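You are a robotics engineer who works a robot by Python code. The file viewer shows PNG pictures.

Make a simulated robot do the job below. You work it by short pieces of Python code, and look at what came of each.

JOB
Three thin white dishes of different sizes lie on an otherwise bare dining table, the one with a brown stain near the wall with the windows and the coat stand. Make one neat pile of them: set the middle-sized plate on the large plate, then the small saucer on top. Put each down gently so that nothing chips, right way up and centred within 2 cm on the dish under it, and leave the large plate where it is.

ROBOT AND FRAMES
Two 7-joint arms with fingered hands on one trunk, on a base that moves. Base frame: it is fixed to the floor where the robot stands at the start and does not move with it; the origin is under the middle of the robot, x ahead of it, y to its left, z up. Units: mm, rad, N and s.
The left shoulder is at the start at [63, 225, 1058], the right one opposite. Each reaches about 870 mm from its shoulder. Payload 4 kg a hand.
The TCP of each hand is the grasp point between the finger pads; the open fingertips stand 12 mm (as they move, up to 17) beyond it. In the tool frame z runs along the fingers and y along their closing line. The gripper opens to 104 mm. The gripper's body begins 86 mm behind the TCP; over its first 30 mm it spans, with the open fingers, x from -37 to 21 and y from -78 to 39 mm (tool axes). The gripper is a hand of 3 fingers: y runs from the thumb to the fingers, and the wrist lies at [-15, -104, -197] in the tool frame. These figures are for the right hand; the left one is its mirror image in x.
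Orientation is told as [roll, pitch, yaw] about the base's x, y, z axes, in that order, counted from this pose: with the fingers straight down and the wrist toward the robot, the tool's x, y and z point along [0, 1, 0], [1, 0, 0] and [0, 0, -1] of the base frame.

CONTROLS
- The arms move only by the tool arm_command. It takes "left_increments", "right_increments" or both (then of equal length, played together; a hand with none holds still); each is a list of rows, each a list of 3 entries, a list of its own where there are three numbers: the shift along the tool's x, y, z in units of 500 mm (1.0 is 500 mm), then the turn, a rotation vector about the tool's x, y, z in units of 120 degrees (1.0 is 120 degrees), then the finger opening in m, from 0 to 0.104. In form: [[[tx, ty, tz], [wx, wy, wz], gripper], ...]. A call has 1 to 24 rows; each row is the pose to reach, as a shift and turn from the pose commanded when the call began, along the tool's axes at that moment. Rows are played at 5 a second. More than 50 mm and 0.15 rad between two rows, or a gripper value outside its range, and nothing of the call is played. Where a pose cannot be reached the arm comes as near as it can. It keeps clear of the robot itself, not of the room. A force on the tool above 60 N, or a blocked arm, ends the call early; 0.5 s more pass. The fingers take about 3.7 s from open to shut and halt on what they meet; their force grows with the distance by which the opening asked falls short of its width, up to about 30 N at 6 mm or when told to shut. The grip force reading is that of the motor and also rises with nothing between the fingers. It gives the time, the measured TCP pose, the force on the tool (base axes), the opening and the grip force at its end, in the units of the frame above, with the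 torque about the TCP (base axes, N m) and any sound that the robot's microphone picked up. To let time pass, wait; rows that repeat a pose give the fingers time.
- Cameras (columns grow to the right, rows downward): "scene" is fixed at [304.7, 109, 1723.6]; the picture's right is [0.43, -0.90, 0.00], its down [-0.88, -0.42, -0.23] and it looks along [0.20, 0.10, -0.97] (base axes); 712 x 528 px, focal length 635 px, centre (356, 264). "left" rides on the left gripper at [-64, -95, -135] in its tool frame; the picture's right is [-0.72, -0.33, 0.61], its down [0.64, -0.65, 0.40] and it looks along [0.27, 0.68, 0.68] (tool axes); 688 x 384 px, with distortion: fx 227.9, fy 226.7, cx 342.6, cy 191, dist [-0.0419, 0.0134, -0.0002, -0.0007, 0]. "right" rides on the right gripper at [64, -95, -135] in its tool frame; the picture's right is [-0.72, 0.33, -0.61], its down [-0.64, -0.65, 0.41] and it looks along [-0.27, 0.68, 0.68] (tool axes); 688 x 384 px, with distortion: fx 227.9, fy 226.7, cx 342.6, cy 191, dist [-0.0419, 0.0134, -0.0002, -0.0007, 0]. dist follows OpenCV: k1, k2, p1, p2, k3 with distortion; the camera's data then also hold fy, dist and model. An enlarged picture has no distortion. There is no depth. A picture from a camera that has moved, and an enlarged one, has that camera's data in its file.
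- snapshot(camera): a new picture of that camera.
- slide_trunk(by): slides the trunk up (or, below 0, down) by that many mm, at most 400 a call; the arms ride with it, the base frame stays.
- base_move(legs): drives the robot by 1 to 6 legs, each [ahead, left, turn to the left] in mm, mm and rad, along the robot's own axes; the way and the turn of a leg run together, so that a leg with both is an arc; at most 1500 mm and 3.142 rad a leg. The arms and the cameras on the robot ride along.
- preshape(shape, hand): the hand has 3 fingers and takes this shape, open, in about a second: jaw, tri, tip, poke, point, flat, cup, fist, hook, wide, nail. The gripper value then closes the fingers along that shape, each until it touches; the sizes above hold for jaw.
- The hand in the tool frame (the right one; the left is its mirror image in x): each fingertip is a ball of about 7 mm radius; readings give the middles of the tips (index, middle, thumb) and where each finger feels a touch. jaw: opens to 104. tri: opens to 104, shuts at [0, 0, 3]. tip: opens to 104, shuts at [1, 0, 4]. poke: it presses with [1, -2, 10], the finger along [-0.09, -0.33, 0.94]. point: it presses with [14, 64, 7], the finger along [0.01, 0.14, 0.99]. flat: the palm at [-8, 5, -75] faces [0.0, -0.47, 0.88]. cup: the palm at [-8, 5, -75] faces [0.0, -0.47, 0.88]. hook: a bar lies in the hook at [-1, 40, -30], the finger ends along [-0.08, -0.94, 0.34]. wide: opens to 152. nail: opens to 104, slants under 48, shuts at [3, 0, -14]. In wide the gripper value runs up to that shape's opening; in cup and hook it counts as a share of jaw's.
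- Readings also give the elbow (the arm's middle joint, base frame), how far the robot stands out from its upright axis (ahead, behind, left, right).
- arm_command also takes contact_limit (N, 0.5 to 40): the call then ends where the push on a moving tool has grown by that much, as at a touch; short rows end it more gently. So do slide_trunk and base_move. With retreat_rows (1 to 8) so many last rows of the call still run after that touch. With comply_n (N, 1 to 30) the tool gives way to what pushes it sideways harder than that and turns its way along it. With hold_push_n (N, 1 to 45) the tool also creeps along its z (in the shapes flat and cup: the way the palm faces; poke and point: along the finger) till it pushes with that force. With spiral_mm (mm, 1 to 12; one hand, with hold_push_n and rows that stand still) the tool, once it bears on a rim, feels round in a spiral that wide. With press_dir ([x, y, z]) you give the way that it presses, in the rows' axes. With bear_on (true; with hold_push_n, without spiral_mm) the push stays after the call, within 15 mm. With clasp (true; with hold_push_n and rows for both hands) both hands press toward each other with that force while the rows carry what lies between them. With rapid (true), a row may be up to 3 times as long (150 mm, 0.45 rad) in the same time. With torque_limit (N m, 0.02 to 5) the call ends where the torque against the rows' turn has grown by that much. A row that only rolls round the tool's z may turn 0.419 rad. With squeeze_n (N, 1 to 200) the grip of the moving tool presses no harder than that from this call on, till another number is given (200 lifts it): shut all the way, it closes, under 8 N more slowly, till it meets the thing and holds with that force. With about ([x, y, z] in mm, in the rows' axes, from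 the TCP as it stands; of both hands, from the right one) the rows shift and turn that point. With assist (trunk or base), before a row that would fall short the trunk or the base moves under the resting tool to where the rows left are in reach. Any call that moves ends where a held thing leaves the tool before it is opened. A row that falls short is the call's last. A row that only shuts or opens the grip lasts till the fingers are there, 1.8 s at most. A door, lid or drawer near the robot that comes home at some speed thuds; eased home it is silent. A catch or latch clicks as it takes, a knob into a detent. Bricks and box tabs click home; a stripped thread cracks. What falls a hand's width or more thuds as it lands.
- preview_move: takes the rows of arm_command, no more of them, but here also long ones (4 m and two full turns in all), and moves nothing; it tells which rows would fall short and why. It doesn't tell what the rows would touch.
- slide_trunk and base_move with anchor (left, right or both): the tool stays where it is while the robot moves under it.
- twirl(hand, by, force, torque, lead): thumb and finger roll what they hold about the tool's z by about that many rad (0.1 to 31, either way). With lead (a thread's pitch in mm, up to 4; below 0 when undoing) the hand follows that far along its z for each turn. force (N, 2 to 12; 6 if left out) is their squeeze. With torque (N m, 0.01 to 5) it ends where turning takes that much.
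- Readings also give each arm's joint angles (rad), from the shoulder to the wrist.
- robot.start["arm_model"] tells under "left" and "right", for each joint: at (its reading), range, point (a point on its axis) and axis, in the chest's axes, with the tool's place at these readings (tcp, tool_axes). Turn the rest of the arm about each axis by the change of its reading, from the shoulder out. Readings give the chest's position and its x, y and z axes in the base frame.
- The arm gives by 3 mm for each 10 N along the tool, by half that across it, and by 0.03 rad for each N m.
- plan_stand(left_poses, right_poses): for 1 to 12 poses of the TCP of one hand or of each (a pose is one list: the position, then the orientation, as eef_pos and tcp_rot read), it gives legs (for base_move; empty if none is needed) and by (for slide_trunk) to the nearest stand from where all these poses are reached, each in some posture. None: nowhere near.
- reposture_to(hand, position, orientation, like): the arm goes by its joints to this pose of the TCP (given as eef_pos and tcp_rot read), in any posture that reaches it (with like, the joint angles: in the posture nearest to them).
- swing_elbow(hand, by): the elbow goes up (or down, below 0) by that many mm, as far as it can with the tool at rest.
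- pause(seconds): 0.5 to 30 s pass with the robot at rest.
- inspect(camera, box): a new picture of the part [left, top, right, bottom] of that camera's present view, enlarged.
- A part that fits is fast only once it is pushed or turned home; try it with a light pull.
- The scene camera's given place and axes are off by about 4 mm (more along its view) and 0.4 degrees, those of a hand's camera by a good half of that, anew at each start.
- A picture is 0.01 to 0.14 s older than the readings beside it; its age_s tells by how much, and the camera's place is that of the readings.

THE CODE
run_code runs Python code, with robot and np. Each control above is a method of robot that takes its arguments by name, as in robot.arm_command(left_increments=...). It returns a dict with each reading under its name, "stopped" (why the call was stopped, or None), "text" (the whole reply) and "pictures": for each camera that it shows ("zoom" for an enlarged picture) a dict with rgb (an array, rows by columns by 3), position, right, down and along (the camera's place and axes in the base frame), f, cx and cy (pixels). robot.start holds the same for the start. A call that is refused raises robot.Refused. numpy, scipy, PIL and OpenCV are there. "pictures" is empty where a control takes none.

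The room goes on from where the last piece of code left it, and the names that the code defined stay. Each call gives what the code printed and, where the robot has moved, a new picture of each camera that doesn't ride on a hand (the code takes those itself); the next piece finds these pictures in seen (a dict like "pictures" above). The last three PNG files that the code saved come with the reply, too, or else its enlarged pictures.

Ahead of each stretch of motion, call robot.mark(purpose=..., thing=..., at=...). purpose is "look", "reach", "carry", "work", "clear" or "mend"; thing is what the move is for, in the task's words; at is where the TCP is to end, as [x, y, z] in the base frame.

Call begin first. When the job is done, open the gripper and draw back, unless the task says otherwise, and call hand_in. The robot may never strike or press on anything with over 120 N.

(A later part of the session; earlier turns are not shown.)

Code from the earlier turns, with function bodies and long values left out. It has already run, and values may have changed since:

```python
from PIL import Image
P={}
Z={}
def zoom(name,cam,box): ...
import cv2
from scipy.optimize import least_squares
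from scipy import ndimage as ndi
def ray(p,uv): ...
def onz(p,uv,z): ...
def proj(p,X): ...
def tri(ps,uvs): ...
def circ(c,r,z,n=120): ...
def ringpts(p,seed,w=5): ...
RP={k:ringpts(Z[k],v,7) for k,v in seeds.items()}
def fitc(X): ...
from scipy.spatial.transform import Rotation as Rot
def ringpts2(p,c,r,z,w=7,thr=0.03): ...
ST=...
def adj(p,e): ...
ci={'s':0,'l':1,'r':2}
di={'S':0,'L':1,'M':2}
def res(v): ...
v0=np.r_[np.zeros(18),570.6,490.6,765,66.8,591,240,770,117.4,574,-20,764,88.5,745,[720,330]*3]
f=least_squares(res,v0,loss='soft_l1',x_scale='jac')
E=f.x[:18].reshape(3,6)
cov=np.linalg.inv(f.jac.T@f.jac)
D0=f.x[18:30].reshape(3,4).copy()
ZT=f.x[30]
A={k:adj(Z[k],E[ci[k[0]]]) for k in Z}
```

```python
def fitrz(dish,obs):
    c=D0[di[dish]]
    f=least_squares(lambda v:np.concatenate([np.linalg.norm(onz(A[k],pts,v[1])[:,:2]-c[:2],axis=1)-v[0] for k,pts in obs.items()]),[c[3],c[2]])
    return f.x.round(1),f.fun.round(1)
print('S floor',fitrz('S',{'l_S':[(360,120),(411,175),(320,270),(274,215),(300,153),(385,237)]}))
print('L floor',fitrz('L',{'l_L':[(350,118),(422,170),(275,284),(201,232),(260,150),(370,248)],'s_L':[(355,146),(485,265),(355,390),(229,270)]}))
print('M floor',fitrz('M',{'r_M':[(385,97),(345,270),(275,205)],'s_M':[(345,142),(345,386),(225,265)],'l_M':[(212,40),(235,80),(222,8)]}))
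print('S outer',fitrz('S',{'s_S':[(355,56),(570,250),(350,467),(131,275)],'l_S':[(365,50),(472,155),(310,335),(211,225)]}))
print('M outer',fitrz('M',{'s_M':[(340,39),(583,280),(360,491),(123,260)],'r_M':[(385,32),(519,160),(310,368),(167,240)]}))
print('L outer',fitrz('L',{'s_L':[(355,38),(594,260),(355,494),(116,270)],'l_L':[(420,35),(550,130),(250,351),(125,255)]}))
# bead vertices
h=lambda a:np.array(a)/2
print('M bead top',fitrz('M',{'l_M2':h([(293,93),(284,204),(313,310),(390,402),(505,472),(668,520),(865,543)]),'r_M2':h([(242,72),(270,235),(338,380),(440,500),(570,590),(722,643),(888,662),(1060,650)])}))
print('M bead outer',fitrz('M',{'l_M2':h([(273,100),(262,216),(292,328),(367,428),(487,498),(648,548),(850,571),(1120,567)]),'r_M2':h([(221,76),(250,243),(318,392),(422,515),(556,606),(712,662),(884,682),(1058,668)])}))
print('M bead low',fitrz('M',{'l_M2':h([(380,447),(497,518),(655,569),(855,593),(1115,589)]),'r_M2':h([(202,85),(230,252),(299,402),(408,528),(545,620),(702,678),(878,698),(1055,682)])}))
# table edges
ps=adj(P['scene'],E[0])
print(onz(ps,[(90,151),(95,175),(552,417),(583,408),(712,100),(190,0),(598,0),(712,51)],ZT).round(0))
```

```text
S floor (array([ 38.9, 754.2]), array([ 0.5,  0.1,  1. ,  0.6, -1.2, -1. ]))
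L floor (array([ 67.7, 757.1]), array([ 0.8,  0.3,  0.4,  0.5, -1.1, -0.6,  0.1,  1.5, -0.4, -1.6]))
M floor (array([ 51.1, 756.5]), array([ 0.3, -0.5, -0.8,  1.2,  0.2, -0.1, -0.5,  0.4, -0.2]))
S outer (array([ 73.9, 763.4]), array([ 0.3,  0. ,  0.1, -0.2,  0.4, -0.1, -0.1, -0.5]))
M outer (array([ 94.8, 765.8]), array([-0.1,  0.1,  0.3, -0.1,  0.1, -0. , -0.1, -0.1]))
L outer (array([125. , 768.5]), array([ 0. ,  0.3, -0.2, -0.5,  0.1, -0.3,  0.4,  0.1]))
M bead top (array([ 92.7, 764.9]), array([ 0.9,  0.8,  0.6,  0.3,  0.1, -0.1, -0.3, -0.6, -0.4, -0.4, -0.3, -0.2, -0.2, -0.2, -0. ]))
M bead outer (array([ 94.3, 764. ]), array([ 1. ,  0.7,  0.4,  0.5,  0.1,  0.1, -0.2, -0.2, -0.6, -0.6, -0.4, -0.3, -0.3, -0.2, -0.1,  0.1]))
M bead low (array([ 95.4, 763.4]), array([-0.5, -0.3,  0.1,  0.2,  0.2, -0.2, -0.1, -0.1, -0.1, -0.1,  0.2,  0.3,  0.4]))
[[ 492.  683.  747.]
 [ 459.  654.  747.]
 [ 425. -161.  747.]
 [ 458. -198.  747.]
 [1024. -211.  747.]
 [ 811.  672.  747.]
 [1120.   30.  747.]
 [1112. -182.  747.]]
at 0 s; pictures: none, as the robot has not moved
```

```python
print('legs',onz(ps,[(220,258),(470,391),(100,130),(615,432),(315,392),(470,468),(275,490),(0,400),(0,100)],0).round(0))
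R0=np.array([[0,1,0],[1,0,0],[0,0,-1.]]).T
def Rof(rpy): return Rot.from_euler('xyz',rpy).as_matrix()@R0
def rpyof(R): return Rot.from_matrix(R@R0.T).as_euler('xyz')
print(Rof([0.45,0,0])[:,2])
ro=0.45
def pp(c,d,z): return [c[0],c[1]+d,z,-ro,0,0],[c[0],c[1]-d,z,ro,0,0]
S_,L_,M_=D0[:,:2]
for name,lst in {'M+L':[pp(M_,97,765),pp(L_,97,775),pp(L_,97,830)],'S+L':[pp(S_,75,765),pp(L_,75,780),pp(S_,75,830)],'all':[pp(M_,97,765),pp(M_,110,830),pp(L_,97,775),pp(S_,75,765),pp(S_,75,830)]}.items():
    try:
        r=robot.plan_stand(left_poses=[[float(x) for x in a] for a,b in lst],right_poses=[[float(x) for x in b] for a,b in lst]); print(name,r['text'] if r else r)
    except Exception as e: print(name,e)
zoom('l_th','left',[340,270,430,340]); zoom('l_ix','left',[280,145,370,215]); zoom('s_lh','scene',[40,150,200,290])
```

```text
legs [[ 517.  630.    0.]
 [ 485. -143.    0.]
 [ 704. 1131.    0.]
 [ 553. -528.    0.]
 [ 304.  227.    0.]
 [ 305. -221.    0.]
 [  38.  209.    0.]
 [ -78.  971.    0.]
 [ 658. 1448.    0.]]
[ 0.          0.43496553 -0.9004471 ]
M+L legs: []
by: 0.0
S+L legs: [[75.0, 150.0, 0.0]]
by: 0.0
all legs: [[75.0, 150.0, 0.0]]
by: 0.0
l_th (382, 688, 3) {'position': array([ 282.9,  391.8, 1114.5]), 'right': array([-0.3289, -0.7196, -0.6115]), 'down': array([-0.6525,  0.6413, -0.4037]), 'along': array([ 0.6826,  0.2663, -0.6805]), 'f': 1189.5, 'cx': 117.4, 'cy': -416.8, 'age_s': 0.029}
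l_ix (382, 688, 3) {'position': array([ 282.9,  391.8, 1114.5]), 'right': array([-0.3289, -0.7196, -0.6115]), 'down': array([-0.6525,  0.6413, -0.4037]), 'along': array([ 0.6826,  0.2663, -0.6805]), 'f': 1232.3, 'cx': 439.4, 'cy': 251.2, 'age_s': 0.029}
s_lh (528, 712, 3) {'position': array([ 304.7,  109. , 1723.6]), 'right': array([ 0.4338, -0.901 ,  0.    ]), 'down': array([-0.8775, -0.4225, -0.227 ]), 'along': array([ 0.2045,  0.0985, -0.9739]), 'f': 2395.9, 'cx': 1246.1, 'cy': 429.9, 'age_s': 0.075}
at 0 s; pictures: scene, l_th.png, l_ix.png, s_lh.png
```

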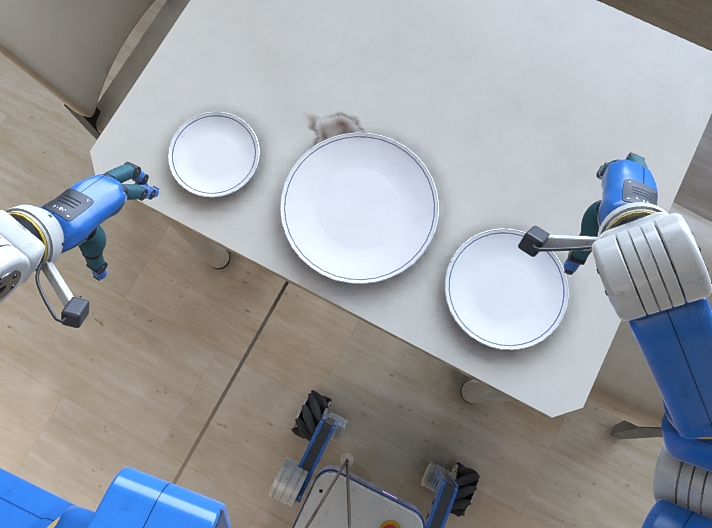

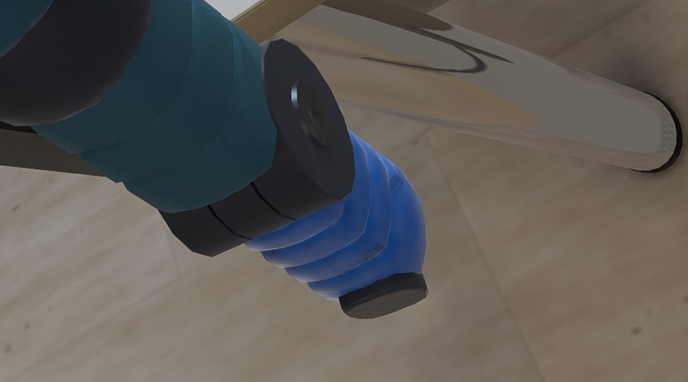

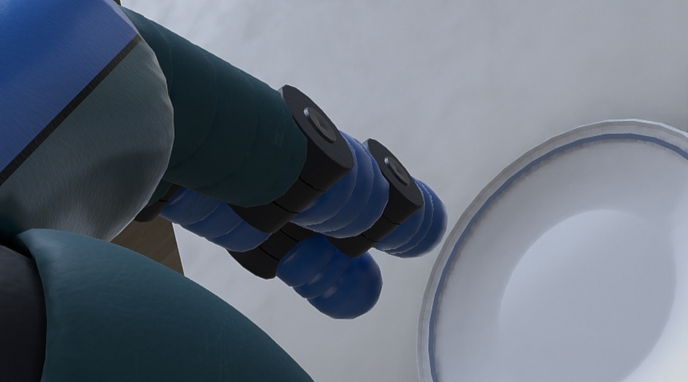

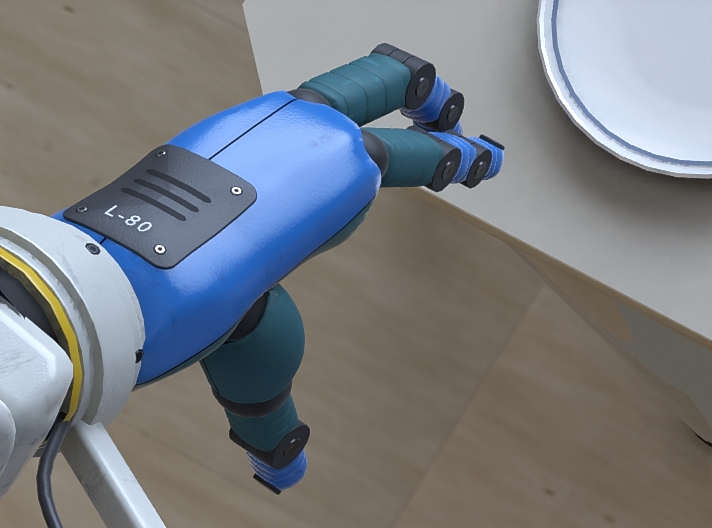

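```python
robot.mark(purpose='reach',thing='middle-sized plate',at=[572,-125,770])
r=robot.preshape(shape='tip',hand='right')
r=robot.preshape(shape='tip',hand='left')
print(r['text']); last=r
zoom('l_ix','left',[250,120,430,340]); zoom('s_lh','scene',[40,150,200,290]); zoom('r_ix','right',[260,120,440,340])
```

```text
time: 1.8
left_eef_pos: [377.1, 455.8, 977.3]
left_tcp_rot: [-0.002, 0.003, -0.001]
left_ft_force: [0.6, 0.3, 0.6]
left_torque: [0.0, 0.0, 0.03]
left_finger_gap: 103.3
left_finger_force: 0.0
left_shape: tip
left_fingertips: [[-0.7, 57.7, 3.2], [8.2, -4.9, -42.8], [-0.4, -59.4, 2.3]]
left_joint angles: [-0.351, 1.251, 0.939, 2.204, 1.461, -1.597, 0.3]
left_elbow: [23.8, 536.2, 985.4]
right_eef_pos: [609.6, -39.7, 1037.9]
right_tcp_rot: [-0.003, 0.002, 0.001]
right_ft_force: [0.1, -0.1, -0.3]
right_torque: [0.02, 0.0, -0.01]
right_finger_gap: 104.0
right_finger_force: 0.1
right_shape: tip
right_fingertips: [[-0.4, 58.0, 1.6], [-8.8, -2.9, -46.7], [0.7, -60.4, 1.8]]
right_joint angles: [1.283, 0.433, -0.445, 1.663, 0.651, -2.014, 0.843]
right_elbow: [405.6, -270.2, 1017.3]
trunk travel left (down, up): [-471.0, 469.0]
robot x, y, heading: [3.1, 1.4, -0.004]
stands out: [678.0, 305.0, 601.0, 338.0]
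chest position: [1.5, 1.3, 1055.0]
chest axes: [[1.0, 0.0, -0.0021], [0.0, 1.0, -0.0017], [0.0021, 0.0017, 1.0]]
l_ix (382, 688, 3) {'position': array([ 282.8,  391.8, 1114.2]), 'right': array([-0.3294, -0.7203, -0.6104]), 'down': array([-0.653 ,  0.6408, -0.4037]), 'along': array([ 0.6819,  0.2656, -0.6814]), 'f': 386.8, 'cx': 348.2, 'cy': 122.3, 'age_s': 0.024}
s_lh (528, 712, 3) {'position': array([ 304.7,  109. , 1723.6]), 'right': array([ 0.4338, -0.901 ,  0.    ]), 'down': array([-0.8775, -0.4225, -0.227 ]), 'along': array([ 0.2045,  0.0985, -0.9739]), 'f': 2395.9, 'cx': 1246.1, 'cy': 429.9, 'age_s': 0.07}
r_ix (382, 688, 3) {'position': array([ 515.6,   25. , 1174.2]), 'right': array([ 0.327 , -0.7182,  0.6142]), 'down': array([-0.6538, -0.6412, -0.4016]), 'along': array([ 0.6823, -0.2703, -0.6792]), 'f': 386.4, 'cx': 330.7, 'cy': 122.4, 'age_s': 0.043}
at 2 s; pictures: scene, l_ix.png, s_lh.png, r_ix.png
```

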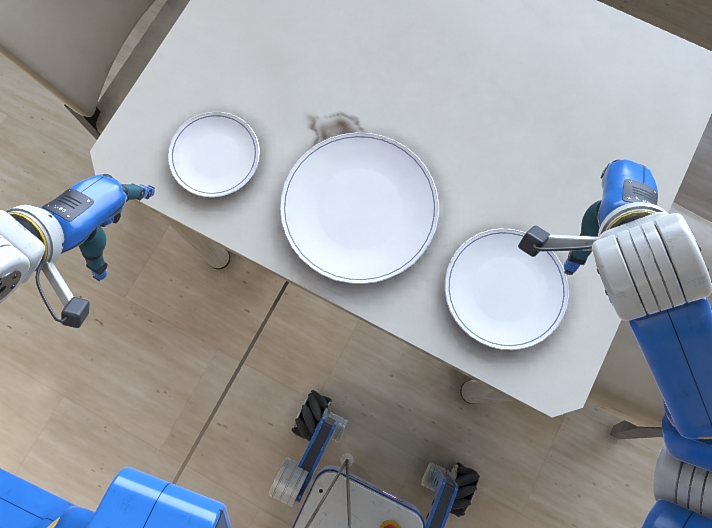

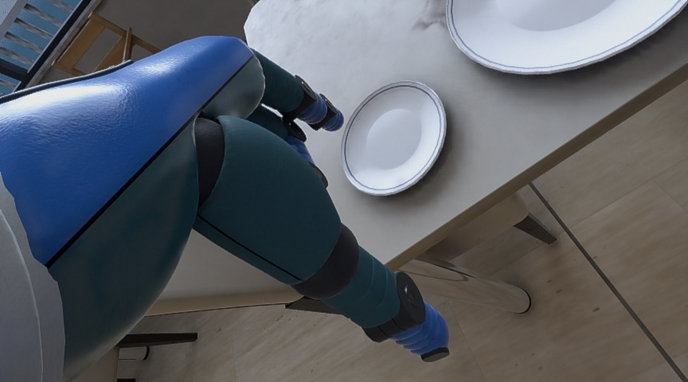

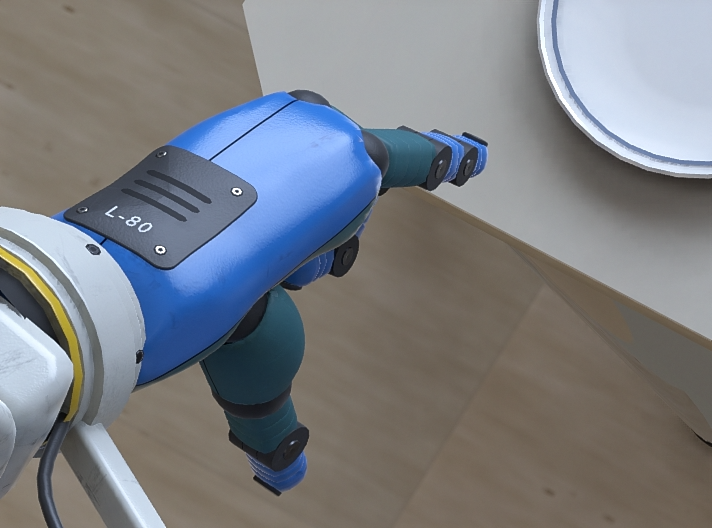

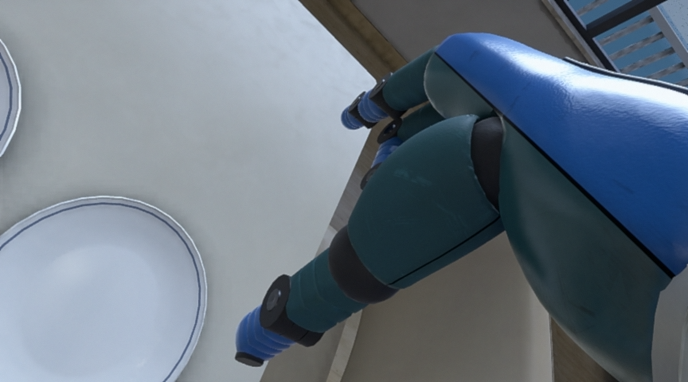

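```python
def pose(h,r=None):
    r=r or last
    return np.array(r[h+'_eef_pos'],float),Rof(r[h+'_tcp_rot'])
def row(p0,Ra,p,R,g):
    return [(Ra.T@(np.array(p)-p0)/500).tolist(),(Rot.from_matrix(Ra.T@R).as_rotvec()/np.radians(120)).tolist(),float(g)]
def ease(n):
    t=np.arange(1,n+1)/n
    return 0.5*t+0.5*(3*t*t-2*t**3)
def bez(pts,t):
    pts=[np.array(p,float) for p in pts]
    while len(pts)>1: pts=[a+(b-a)*t for a,b in zip(pts[:-1],pts[1:])]
    return pts[0]
def path(h,ctrl,Rend,g,n,start=None):
    p0,Ra=start or pose(h); rv=Rot.from_matrix(Ra.T@Rend).as_rotvec()
    return [row(p0,Ra,bez([p0]+ctrl,t),Ra@Rot.from_rotvec(rv*t).as_matrix(),g) for t in ease(n)]
RL=Rof([-ro,0,0]); RR=Rof([ro,0,0]); G=0.062
rl=path('left',[[M_[0]-30,M_[1]+150,930],[M_[0],M_[1]+110,800]],RL,G,18)
rr=path('right',[[M_[0]+5,M_[1]-120,930],[M_[0],M_[1]-110,800]],RR,G,18)
print(robot.preview_move(left_increments=rl,right_increments=rr)['text'])
print([np.linalg.norm(np.diff([[0,0,0]]+[x[0] for x in q],axis=0),axis=1).max()*500 for q in (rl,rr)])
# whole chain
def chain(h,pts,R):
    p0,Ra=pose(h); return [row(p0,Ra,p,R,G) for p in pts]
seq=[(M_,110,800),(M_,97,765),(M_,97,810),(L_,97,810),(L_,97,772),(L_,110,830)]
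print(robot.preview_move(left_increments=chain('left',[[c[0],c[1]+d,z] for c,d,z in seq],RL),right_increments=chain('right',[[c[0],c[1]-d,z] for c,d,z in seq],RR))['text'])
```

```text
every row is in reach
left fingertips at the last pose, as now bent (base frame): [[630.0, 86.0, 800.0], [568.0, 115.0, 837.0], [513.0, 87.0, 801.0]]
right fingertips at the last pose, as now bent (base frame): [[630.0, -131.0, 800.0], [569.0, -160.0, 840.0], [512.0, -131.0, 800.0]]
[np.float64(36.702424906180624), np.float64(17.98346176969214)]
every row is in reach
left fingertips at the last pose, as now bent (base frame): [[650.0, 346.0, 831.0], [588.0, 375.0, 868.0], [533.0, 347.0, 831.0]]
right fingertips at the last pose, as now bent (base frame): [[650.0, 129.0, 831.0], [589.0, 100.0, 871.0], [532.0, 129.0, 831.0]]
at 2 s; pictures: scene
```

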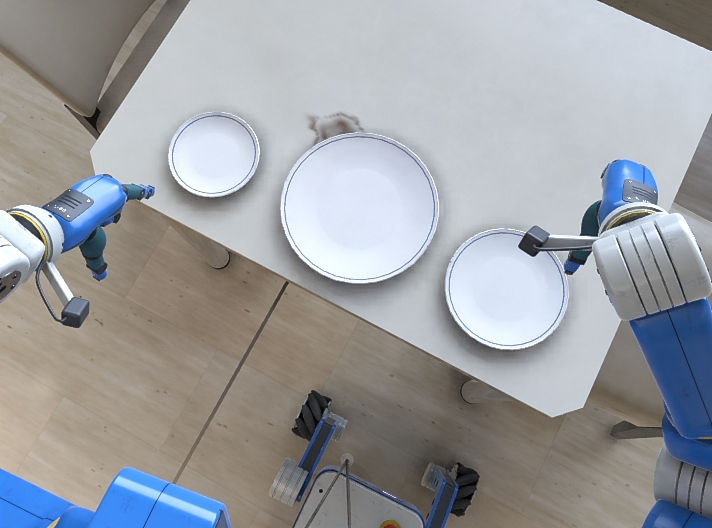

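```python
robot.mark(purpose='reach',thing='middle-sized plate',at=[float(M_[0]),float(M_[1]-110),800])
last=robot.arm_command(left_increments=rl,right_increments=rr); print(last['text'])
def snap(tag):
    for c in ['left','right']:
        p=robot.snapshot(camera=c)['pictures'][c]; P[c+tag]=p
        Image.fromarray(p['rgb']).resize((1376,768),Image.LANCZOS).save(f'{c}{tag}.png')
snap('1')
```

```text
time: 6.6
left_eef_pos: [573.3, 87.7, 802.0]
left_tcp_rot: [-0.446, -0.008, 0.005]
left_ft_force: [0.4, 0.7, -1.0]
left_torque: [0.0, -0.03, 0.04]
left_finger_gap: 62.5
left_finger_force: 0.0
left_shape: tip
left_fingertips: [[-0.6, 38.4, 4.1], [8.8, -4.1, -47.0], [-0.2, -38.6, 2.9]]
left_joint angles: [0.67, 0.887, -0.696, 2.014, 0.766, -1.117, 1.208]
left_elbow: [272.8, 440.4, 914.0]
right_eef_pos: [572.9, -132.0, 800.5]
right_tcp_rot: [0.452, -0.002, 0.002]
right_ft_force: [0.2, 0.9, 0.3]
right_torque: [0.02, 0.01, 0.01]
right_finger_gap: 61.9
right_finger_force: 0.1
right_shape: tip
right_fingertips: [[0.2, 37.4, 4.3], [-8.8, -2.9, -46.7], [0.0, -39.4, 3.4]]
right_joint angles: [0.473, 0.789, -0.414, 2.004, 0.799, -1.211, 0.942]
right_elbow: [235.7, -429.5, 868.7]
left joints allow a turn about the tool's z of: [3.665, -2.094]
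right joints allow a turn about the tool's z of: [2.094, -3.491]
trunk travel left (down, up): [-471.0, 469.0]
robot x, y, heading: [3.1, 1.4, -0.004]
stands out: [628.0, 304.0, 514.0, 510.0]
chest position: [2.5, 0.9, 1055.6]
chest axes: [[1.0, 0.0, -0.0024], [0.0, 1.0, 0.0], [0.0024, 0.0, 1.0]]
at 7 s; pictures: scene, left1.png, right1.png
```

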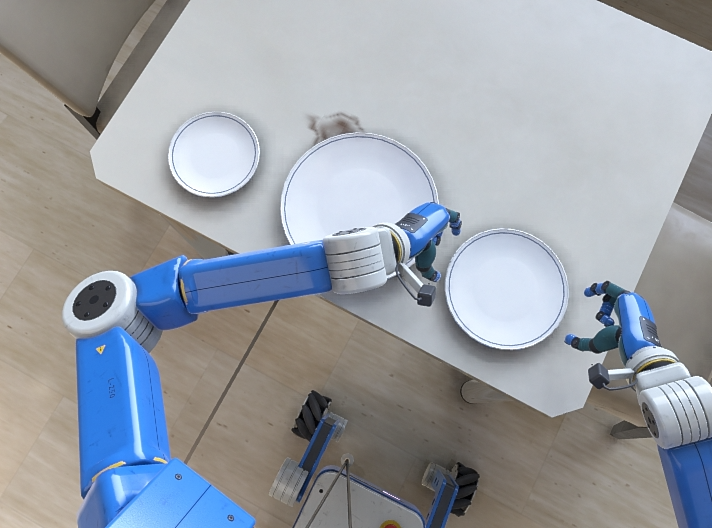

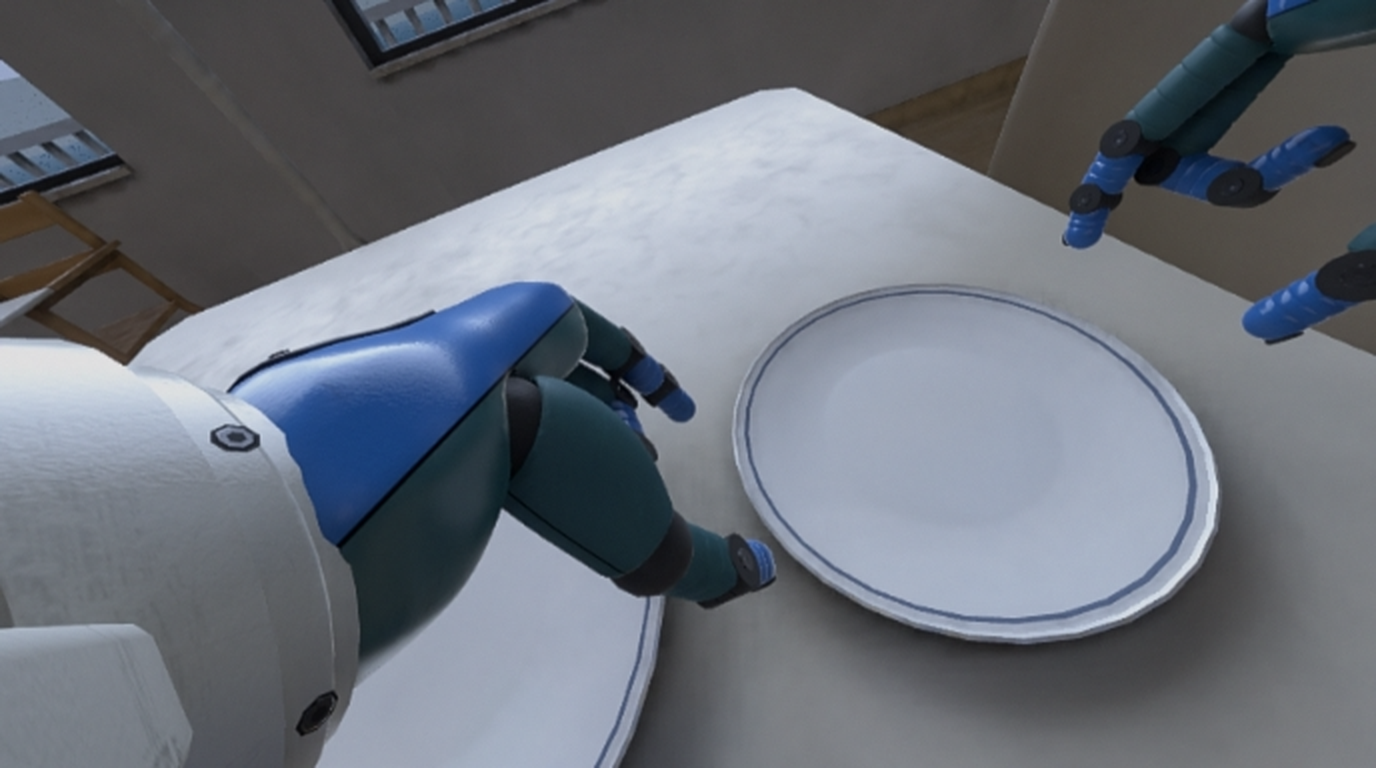

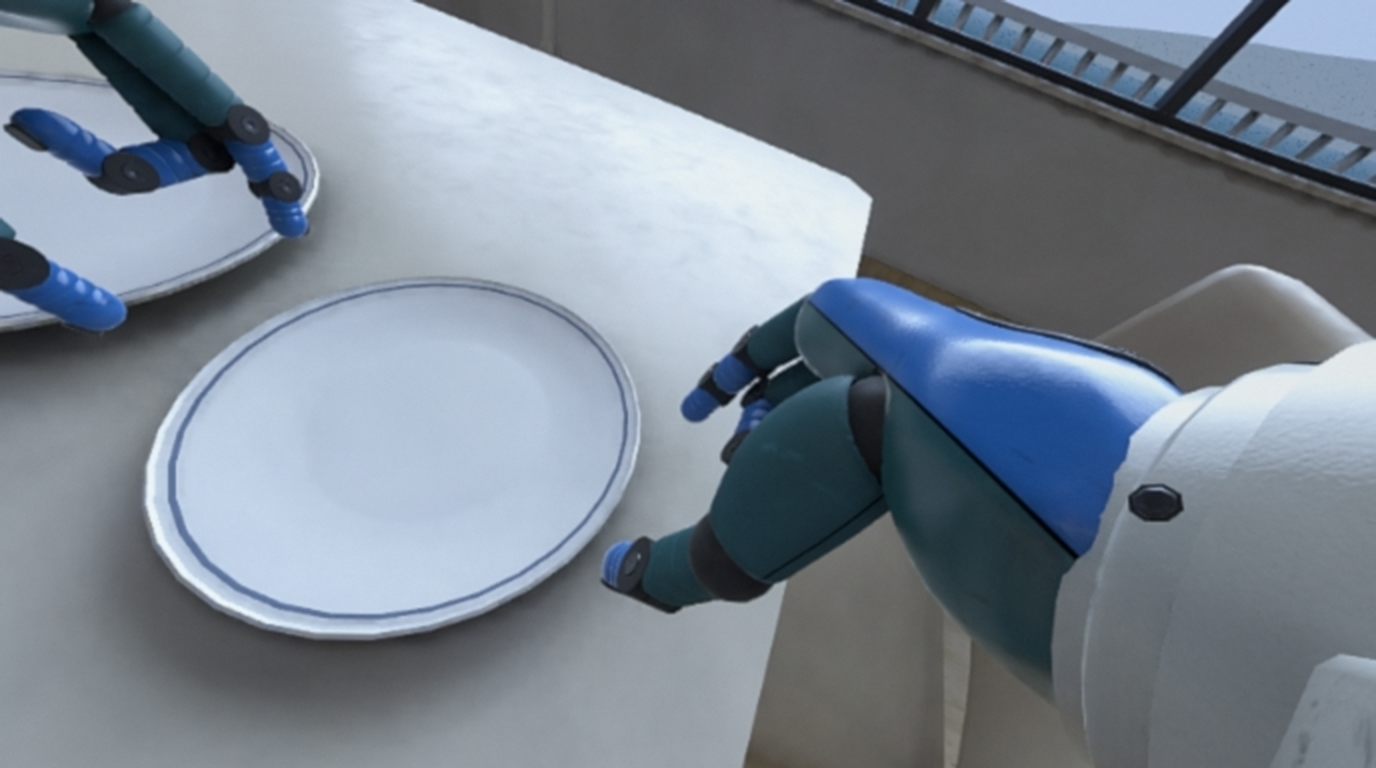

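```python
def tips(h,r=None):
    r=r or last; p,R=pose(h,r); return p+np.array(r[h+'_fingertips'])@R.T
T1={h:tips(h) for h in('left','right')}; print(T1)
import io,contextlib
def zq(*a):
    with contextlib.redirect_stdout(io.StringIO()): return zoom(*a)
zq('l_M_1','left',[355,130,625,335]); zq('r_M_1','right',[60,130,330,335])
zq('l_t1','left',[520,90,660,185]); zq('r_t1','right',[25,85,165,180])
zq('l_o1','left',[315,180,365,220]); zq('r_o1','right',[325,180,375,220])
zq('s_tl1','scene',[400,205,490,295]); zq('s_tr1','scene',[545,270,635,360])
ims=[]
for k in ['l_t1','r_t1','l_o1','r_o1','s_tl1','s_tr1']:
    p=Z[k]; im=p['rgb'].copy()
    for h in T1:
        for X in T1[h][[0,2]]:
            d=X-p['position']; d/=np.linalg.norm(d); u=np.cross(d,[0,1,0.]);u/=np.linalg.norm(u);v=np.cross(d,u)
            a=np.linspace(0,6.283,40); q=proj(p,X+7*(np.cos(a)[:,None]*u+np.sin(a)[:,None]*v))
            cv2.polylines(im,[(q*16).astype(np.int32)],True,(255,255,0),1,cv2.LINE_AA,4)
    ims.append(im)
for i in range(3): Image.fromarray(np.hstack(ims[2*i:2*i+2])).save(f'ov{i}.png')
```

```text
{'left': array([[611.73736093,  85.58227455, 798.86718597],
       [568.75027279, 115.89071865, 840.57244307],
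       [534.72911448,  86.07574532, 799.16123502]]), 'right': array([[ 610.30329601, -129.86718222,  796.79398653],
       [ 569.98030493, -160.31911081,  838.66075659],
       [ 533.50330469, -130.59378763,  797.36264991]])}
at 7 s; pictures: ov0.png, ov1.png, ov2.png
```

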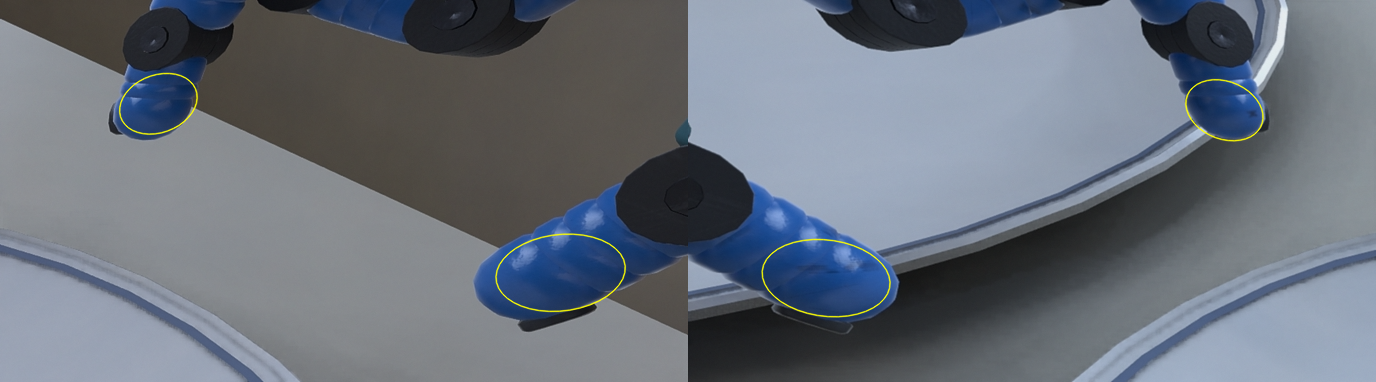

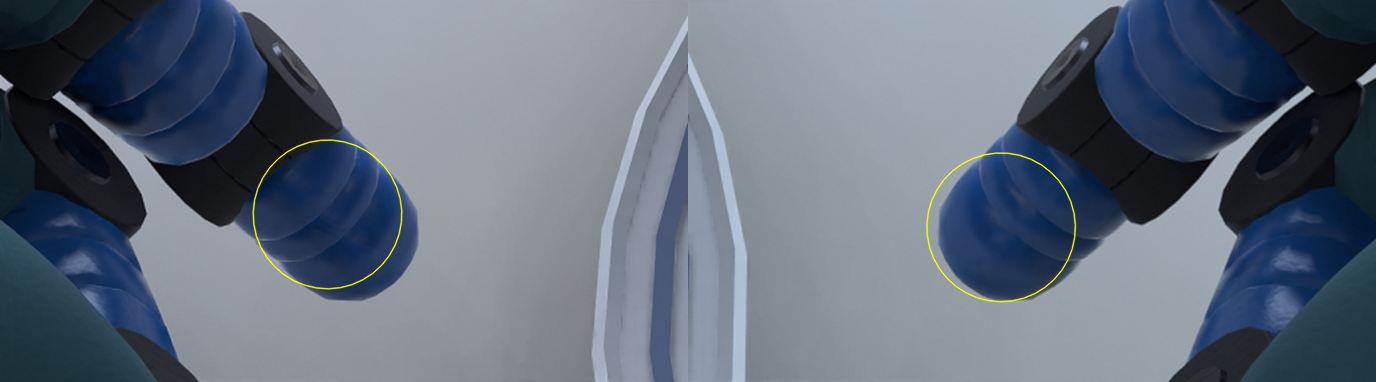

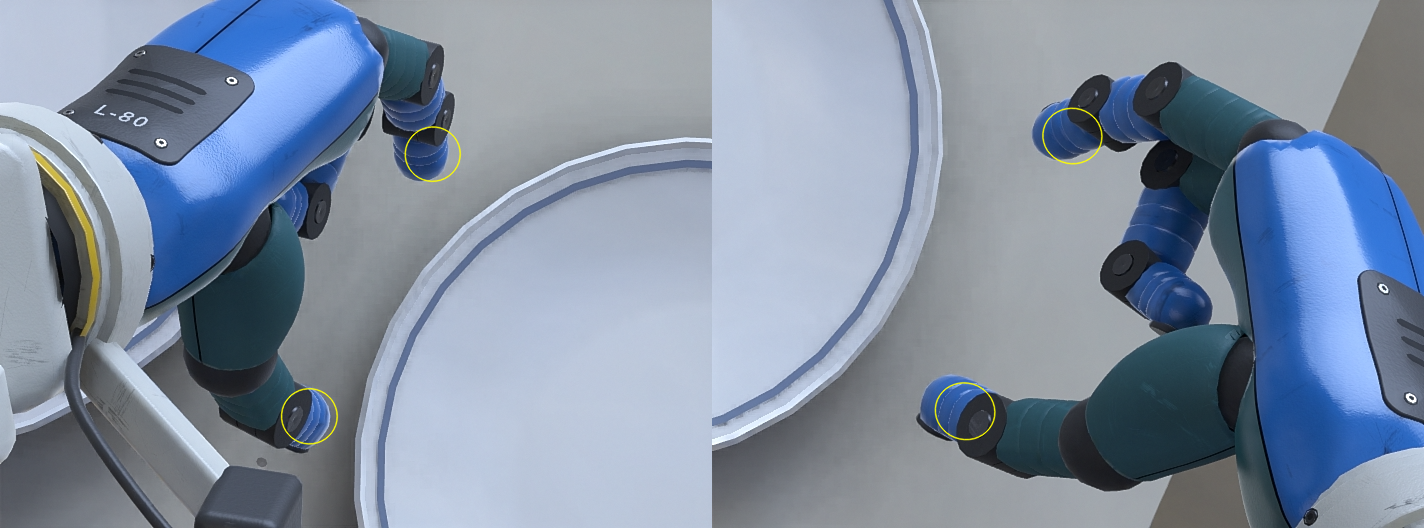

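```python
def adjc(p,e):
    B=np.c_[p['right'],p['down'],p['along']]
    return adj(p,np.r_[B@e[:3],B@e[3:]])
for k in('l_M_1','r_M_1'):
    RP[k]=ringpts2(Z[k],M_,87.9,764.3,9); print(k,len(RP[k]),fitc(onz(Z[k],RP[k],764.3)))
FT=[('l_t1','right',0,(152,110)),('l_t1','right',2,(543,279)),('r_t1','left',0,(539,111)),('r_t1','left',2,(141,281)),('l_o1','left',0,(349,231)),('r_o1','right',0,(320,232)),('s_tl1','left',0,(421,155)),('s_tl1','left',2,(302,415)),('s_tr1','right',0,(348,130)),('s_tr1','right',2,(240,405))]
def res(v):
    E=v[:18].reshape(3,6); D=v[18:30].reshape(3,4); zt=v[30]; S=v[31:].reshape(-1,2)
    o=[E[0,:3]/[3,3,5],E[0,3:]/0.005,E[1,:3]/[1.8,1.8,3],E[1,3:]/0.003,E[2,:3]/[1.8,1.8,3],E[2,3:]/0.003]
    for k in RP:
        p=adjc(Z[k],E[ci[k[0]]]); d=D[di[k[2]]]
        o.append((np.linalg.norm(onz(p,RP[k],d[2])[:,:2]-d[:2],axis=1)-d[3])/1.5)
    for d,xy in zip(ST,S):
        for k,uv in d.items():
            o.append((onz(adjc(Z[k],E[ci[k[0]]]),uv,zt)[0,:2]-xy)/1.0)
    for k,h,i,uv in FT:
        p=adjc(Z[k],E[ci[k[0]]]); X=T1[h][i]
        o.append((proj(p,X)[0]-uv)/p['f']*((X-p['position'])@p['along'])/0.5)
    return np.concatenate(o)
f=least_squares(res,np.r_[np.zeros(18),f.x[18:]],loss='soft_l1',x_scale='jac')
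EC=f.x[:18].reshape(3,6); print(EC.round(4)); D1=f.x[18:30].reshape(3,4); print(D1.round(1)); print(f.x[30:].round(1))
cov=np.linalg.inv(f.jac.T@f.jac); print(np.sqrt(np.diag(cov))[18:31].round(1)); print(f.fun[-20:].round(1), f.fun[:18].round(1))
for k in RP: print(k,fitc(onz(adjc(Z[k],EC[ci[k[0]]]),RP[k],D1[di[k[2]],2])))
D0=D1.copy(); A={k:adjc(Z[k],EC[ci[k[0]]]) for k in Z}
h=lambda a:np.array(a)/2
print('S floor',fitrz('S',{'l_S':[(360,120),(411,175),(320,270),(274,215),(300,153),(385,237)]}))
print('L floor',fitrz('L',{'l_L':[(350,118),(422,170),(275,284),(201,232),(260,150),(370,248)],'s_L':[(355,146),(485,265),(355,390),(229,270)]}))
print('M floor',fitrz('M',{'r_M':[(385,97),(345,270),(275,205)],'s_M':[(345,142),(345,386),(225,265)],'l_M':[(212,40),(235,80),(222,8)]}))
print('M bead low',fitrz('M',{'l_M2':h([(380,447),(497,518),(655,569),(855,593),(1115,589)]),'r_M2':h([(202,85),(230,252),(299,402),(408,528),(545,620),(702,678),(878,698),(1055,682)])}))
print('M bead top',fitrz('M',{'l_M2':h([(293,93),(284,204),(313,310),(390,402),(505,472),(668,520),(865,543)]),'r_M2':h([(242,72),(270,235),(338,380),(440,500),(570,590),(722,643),(888,662),(1060,650)])}))
```

```text
l_M_1 180 (array([573.34073022, -22.02051776,  87.78283699]), np.float64(0.12589189443203733))
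r_M_1 180 (array([574.47687315, -19.31845832,  89.70278934]), np.float64(0.21489279553355953))
[[ 1.961   1.257  -1.3977  0.0009  0.0006 -0.0005]
 [-1.9479 -1.2235 -2.9922 -0.0013  0.0014 -0.0014]
 [-0.6647 -0.9581  0.0641 -0.0038 -0.0003 -0.0003]]
[[571.5 489.7 765.3  67. ]
 [592.  238.6 771.4 117.8]
 [572.2 -20.8 767.8  87.7]]
[749.1 727.8 343.8 723.3 348.4 681.3 359. ]
[0.7 0.5 1.  0.2 0.3 0.3 0.5 0.1 0.2 0.2 0.3 0.1 0.9]
[ 0.3  1.4  0.2  1.2 -0.1 -0.5  0.8 -0.6 -0.8 -1.7  0.1 -0.6  0.3 -1.2 -1.9 -0.4 -0.2  2.1  0.1  1.9] [ 0.7  0.4 -0.3  0.2  0.1 -0.1 -1.1 -0.7 -1.  -0.4  0.5 -0.5 -0.4 -0.5  0.  -1.3 -0.1 -0.1]
s_S (array([571.55004329, 489.71651039,  66.90886577]), np.float64(0.09020223843219399))
s_L (array([592.05594225, 238.62204301, 117.75273637]), np.float64(0.13926937046945115))
s_M (array([572.16698224, -20.8509368 ,  87.79290826]), np.float64(0.4083117777682126))
l_S (array([571.49039662, 489.68610258,  67.0435016 ]), np.float64(0.15252005305883143))
l_L (array([592.05955333, 238.55296556, 117.83959419]), np.float64(0.15395133667158475))
r_M (array([572.12447085, -20.76835516,  87.49391042]), np.float64(0.09750274408072171))
r_L (array([592.28745992, 238.25241365, 117.52482802]), np.float64(0.1318403709589296))
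l_M (array([572.01069192, -20.81518023,  87.79541305]), np.float64(0.09795594833172266))
l_M_1 (array([572.26463972, -20.79013148,  87.71866078]), np.float64(0.10898393921668953))
r_M_1 (array([572.30300789, -20.84019703,  87.86160649]), np.float64(0.13827921015237213))
S floor (array([ 38.9, 756.3]), array([ 0.6,  0.1,  1. ,  0.6, -1.2, -1. ]))
L floor (array([ 67.7, 760.1]), array([ 0.9,  0.3,  0.4,  0.5, -1.1, -0.5,  0.1,  1.4, -0.5, -1.6]))
M floor (array([ 50.9, 760. ]), array([ 0.1, -0.6, -0.8,  1.2,  0.3, -0.1, -0.5,  0.4, -0.1]))
M bead low (array([ 95. , 766.6]), array([-0.5, -0.3,  0.1,  0.2,  0.2, -0.2, -0.1, -0.1, -0.1, -0.1,  0.2,  0.3,  0.4]))
M bead top (array([ 92.4, 768.2]), array([ 1.1,  0.9,  0.7,  0.3,  0.1, -0.1, -0.3, -0.6, -0.5, -0.4, -0.3, -0.2, -0.2, -0.3, -0.1]))
at 7 s; pictures: none, as the robot has not moved
```

```python
S_,L_,M_=D1[:,:2].copy(); ZT=f.x[30]
RL=Rof([-ro,-0.010,0]); RR=Rof([ro,-0.010,0]); RH={'left':RL,'right':RR}; SG={'left':1,'right':-1}
def tcp_for(h,c,d,z):
    m=np.array(last[h+'_fingertips'])[[0,2]].mean(0)
    return np.array([c[0],c[1]+SG[h]*d,z])-RH[h]@m
def show():
    print('t',last['time'],'stopped',last['stopped'])
    for h in SG:
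        print(h,last[h+'_eef_pos'],last[h+'_tcp_rot'],'F',last[h+'_ft_force'],'T',last[h+'_torque'],'gap',last[h+'_finger_gap']); print('   tips',tips(h)[[0,2]].round(1).tolist(),last[h+'_fingertips'][0],last[h+'_fingertips'][2])
    known=set(robot.start.keys())
    print({k:v for k,v in last.items() if k not in known and 'joints allow' not in k})
rows={h:path(h,[tcp_for(h,M_,105,772),tcp_for(h,M_,99,764.3)],RH[h],G,7) for h in SG}
robot.mark(purpose='reach',thing='middle-sized plate',at=tcp_for('right',M_,99,764.3).tolist())
last=robot.arm_command(left_increments=rows['left'],right_increments=rows['right'],contact_limit=6); show()
zq('a','left',[355,130,625,335]); zq('b','right',[60,130,330,335])
```

```text
t 8.6 stopped None
left [570.3, 80.8, 768.6] [-0.454, -0.005, -0.004] F [-0.2, -0.1, 0.1] T [0.0, -0.04, 0.01] gap 62.5
   tips [[608.7, 78.3, 765.4], [531.7, 79.5, 765.9]] [-0.6, 38.4, 4.1] [-0.2, -38.6, 2.9]
right [572.5, -121.4, 769.0] [0.454, -0.011, 0.001] F [0.4, 0.3, -0.4] T [0.04, -0.03, 0.03] gap 61.9
   tips [[609.9, -119.3, 765.6], [533.1, -119.9, 765.5]] [0.2, 37.4, 4.3] [0.0, -39.4, 3.4]
{}
at 9 s; pictures: scene, a.png, b.png
```

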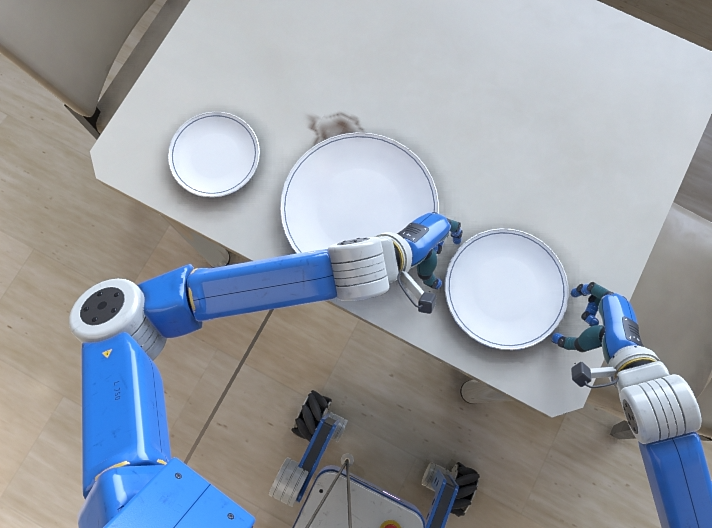

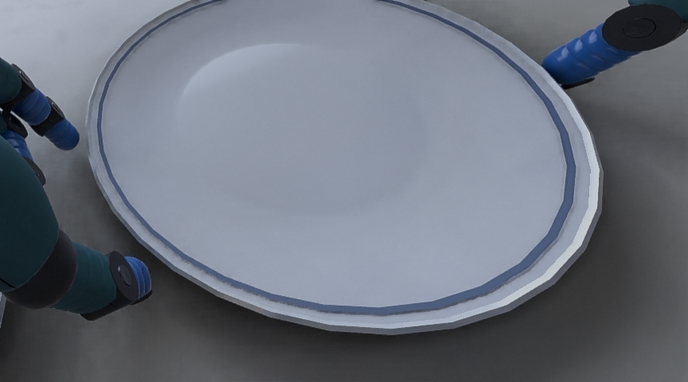

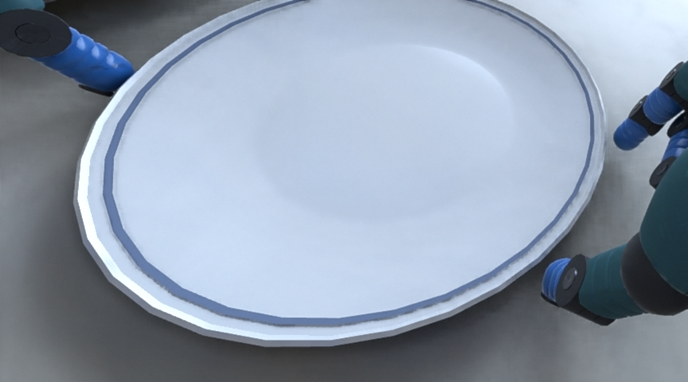

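```python
def rel(h,ds,g=None):
    p,R=pose(h); return [[(R.T@np.array(d,float)/500).tolist(),[0,0,0],G if g is None else g] for d in ds]
def mid_about():
    pl,_=pose('left'); pr,R=pose('right'); return (R.T@((pl-pr)/2)).tolist()
robot.mark(purpose='reach',thing='middle-sized plate',at=tcp_for('right',M_,94.5,764).tolist())
last=robot.arm_command(left_increments=rel('left',[[1.7,-3.7,-1.8]]),right_increments=rel('right',[[0.5,2.8,-1.7]])); show()
last=robot.arm_command(left_increments=rel('left',[[0,0,0]]*3),right_increments=rel('right',[[0,0,0]]*3),clasp=True,hold_push_n=8,about=mid_about()); show(); print(last['text'])
zq('a','left',[320,90,640,320]); zq('b','right',[45,90,365,320]); zq('c','scene',[410,215,610,363])
```

```text
t 9.3 stopped None
left [573.6, 77.0, 765.4] [-0.454, -0.005, -0.004] F [0.1, 0.3, 0.4] T [0.0, 0.0, 0.04] gap 62.5
   tips [[612.0, 74.5, 762.2], [535.0, 75.7, 762.7]] [-0.6, 38.4, 4.1] [-0.2, -38.6, 2.9]
right [574.3, -117.5, 767.7] [0.454, -0.01, 0.001] F [0.0, 0.8, -0.3] T [0.0, -0.03, -0.04] gap 61.9
   tips [[611.7, -115.4, 764.3], [534.9, -116.0, 764.3]] [0.2, 37.4, 4.3] [0.0, -39.4, 3.4]
{}
t 10.2 stopped None
left [572.6, 67.8, 766.4] [-0.454, -0.005, -0.002] F [0.5, 0.8, 0.0] T [0.04, 0.02, -0.03] gap 62.9
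   tips [[611.0, 65.7, 762.9], [534.0, 66.4, 763.7]] [-0.2, 38.4, 4.2] [-0.2, -38.6, 2.9]
right [573.7, -109.5, 767.5] [0.454, -0.01, 0.001] F [0.0, -2.7, 1.8] T [-0.02, 0.0, 0.05] gap 62.1
   tips [[611.1, -107.4, 764.1], [534.3, -110.0, 763.9]] [0.2, 37.4, 4.3] [-1.8, -39.4, 2.7]
{'left_mean force': [0.11, 0.26, -0.08], 'left_touch': [[-6.2, 35.4, 3.2], None, [-5.8, -36.6, 3.5]], 'right_mean force': [0.0, -0.69, -0.24], 'right_touch': [[6.0, 35.8, 4.7], None, [4.7, -36.1, 4.0]]}
time: 10.2
left_eef_pos: [572.6, 67.8, 766.4]
left_tcp_rot: [-0.454, -0.005, -0.002]
left_ft_force: [0.5, 0.8, 0.0]
left_mean force: [0.11, 0.26, -0.08]
left_torque: [0.04, 0.02, -0.03]
left_finger_gap: 62.9
left_finger_force: 0.0
left_shape: tip
left_fingertips: [[-0.2, 38.4, 4.2], [8.8, -4.1, -47.0], [-0.2, -38.6, 2.9]]
left_touch: [[-6.2, 35.4, 3.2], -, [-5.8, -36.6, 3.5]]
left_joint angles: [0.646, 0.82, -0.757, 1.962, 0.679, -1.065, 1.218]
left_elbow: [272.6, 421.5, 898.7]
right_eef_pos: [573.7, -109.5, 767.5]
right_tcp_rot: [0.454, -0.01, 0.001]
right_ft_force: [0.0, -2.7, 1.8]
right_mean force: [0.0, -0.69, -0.24]
right_torque: [-0.02, 0.0, 0.05]
right_finger_gap: 62.1
right_finger_force: 0.2
right_shape: tip
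right_fingertips: [[0.2, 37.4, 4.3], [-8.8, -2.9, -46.7], [-1.8, -39.4, 2.7]]
right_touch: [[6.0, 35.8, 4.7], -, [4.7, -36.1, 4.0]]
right_joint angles: [0.454, 0.719, -0.476, 1.962, 0.702, -1.161, 0.951]
right_elbow: [231.7, -412.6, 848.2]
left joints allow a turn about the tool's z of: [0.698, -2.094]
right joints allow a turn about the tool's z of: [2.269, -3.491]
trunk travel left (down, up): [-471.0, 469.0]
robot x, y, heading: [3.1, 1.4, -0.004]
stands out: [630.0, 304.0, 499.0, 492.0]
chest position: [2.5, 0.6, 1055.7]
chest axes: [[1.0, 0.0, -0.0025], [0.0, 1.0, 0.0002], [0.0025, -0.0002, 1.0]]
at 10 s; pictures: scene, a.png, b.png, c.png
```

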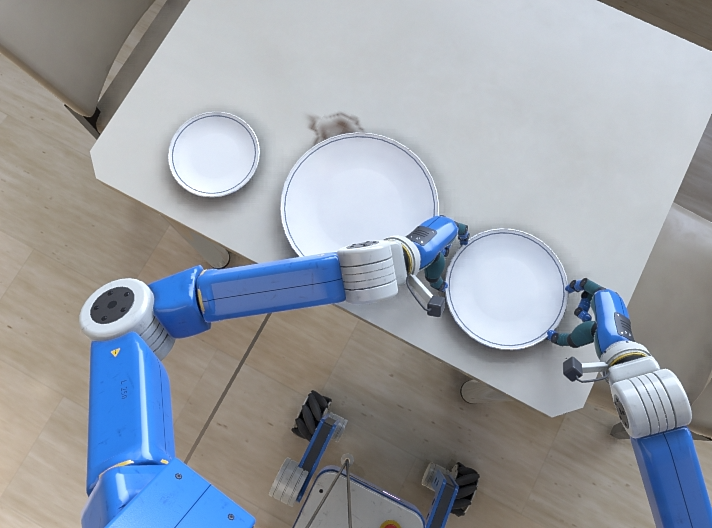

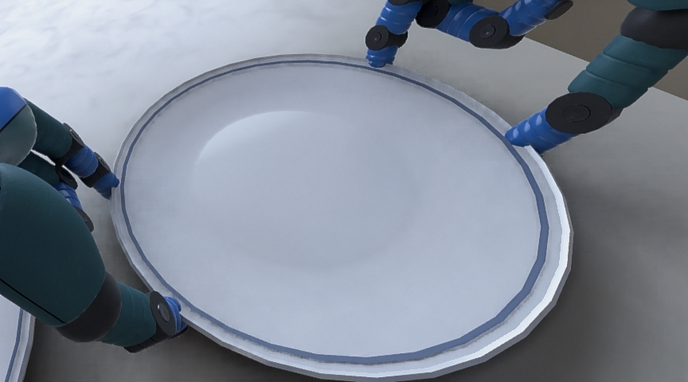

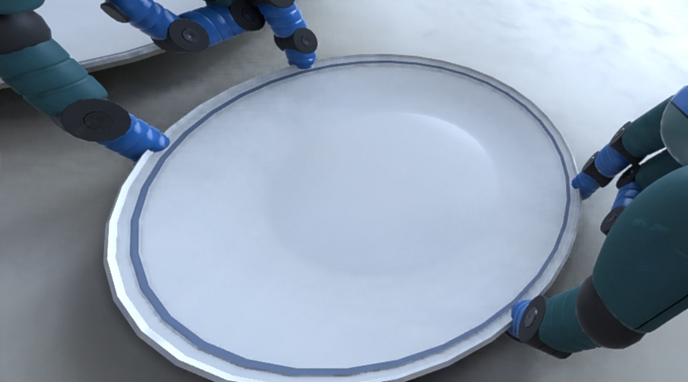

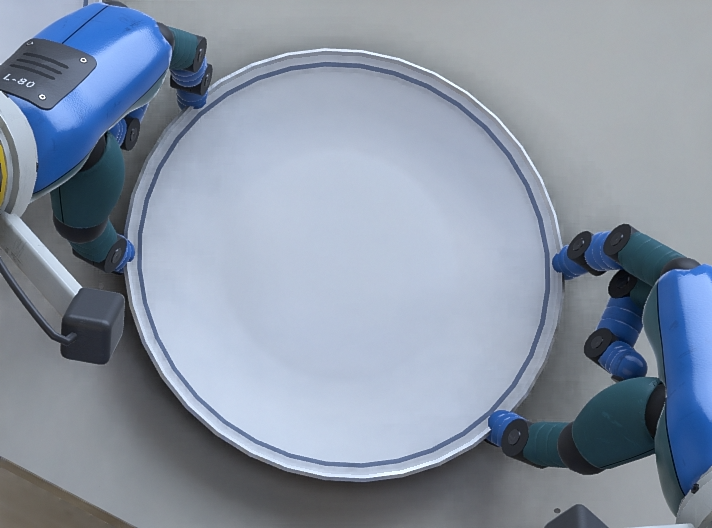

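```python
def touches():
    for h in SG:
        p,R=pose(h)
        print(h,'touch',[None if t is None else (p+R@np.array(t)).round(1).tolist() for t in last.get(h+'_touch',[])])
last=robot.arm_command(left_increments=rel('left',[[0,0,0]]*3),right_increments=rel('right',[[0,0,0]]*3),clasp=True,hold_push_n=7,about=mid_about()); show(); touches()
zq('a','left',[320,90,640,320]); zq('b','right',[45,90,365,320]); zq('c','scene',[410,215,610,363])
```

```text
t 11.3 stopped None
left [573.5, 67.0, 766.2] [-0.452, -0.008, -0.003] F [-0.1, 6.1, 0.5] T [0.0, 0.01, 0.04] gap 49.9
   tips [[604.1, 65.1, 762.9], [541.6, 67.4, 762.5]] [-0.1, 30.6, 4.0] [1.8, -31.9, 2.9]
right [573.9, -108.4, 766.7] [0.451, -0.007, 0.001] F [-0.3, -5.6, -1.5] T [0.02, 0.0, 0.06] gap 61.7
   tips [[612.4, -107.2, 762.9], [535.2, -108.9, 762.9]] [-0.7, 38.5, 4.2] [-2.0, -38.7, 3.0]
{'left_mean force': [0.03, 3.89, -0.47], 'left_touch': [[-4.8, 31.0, -1.3], None, [-3.8, -30.7, -1.6]], 'right_mean force': [-0.27, -4.3, -0.25], 'right_touch': [[4.5, 35.7, 5.7], None, [2.8, -37.2, 3.3]]}
left touch [[604.5, 63.2, 769.7], None, [542.8, 64.4, 769.1]]
right touch [[609.6, -101.8, 763.8], None, [536.7, -104.5, 764.7]]
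at 11 s; pictures: scene, a.png, b.png, c.png
```

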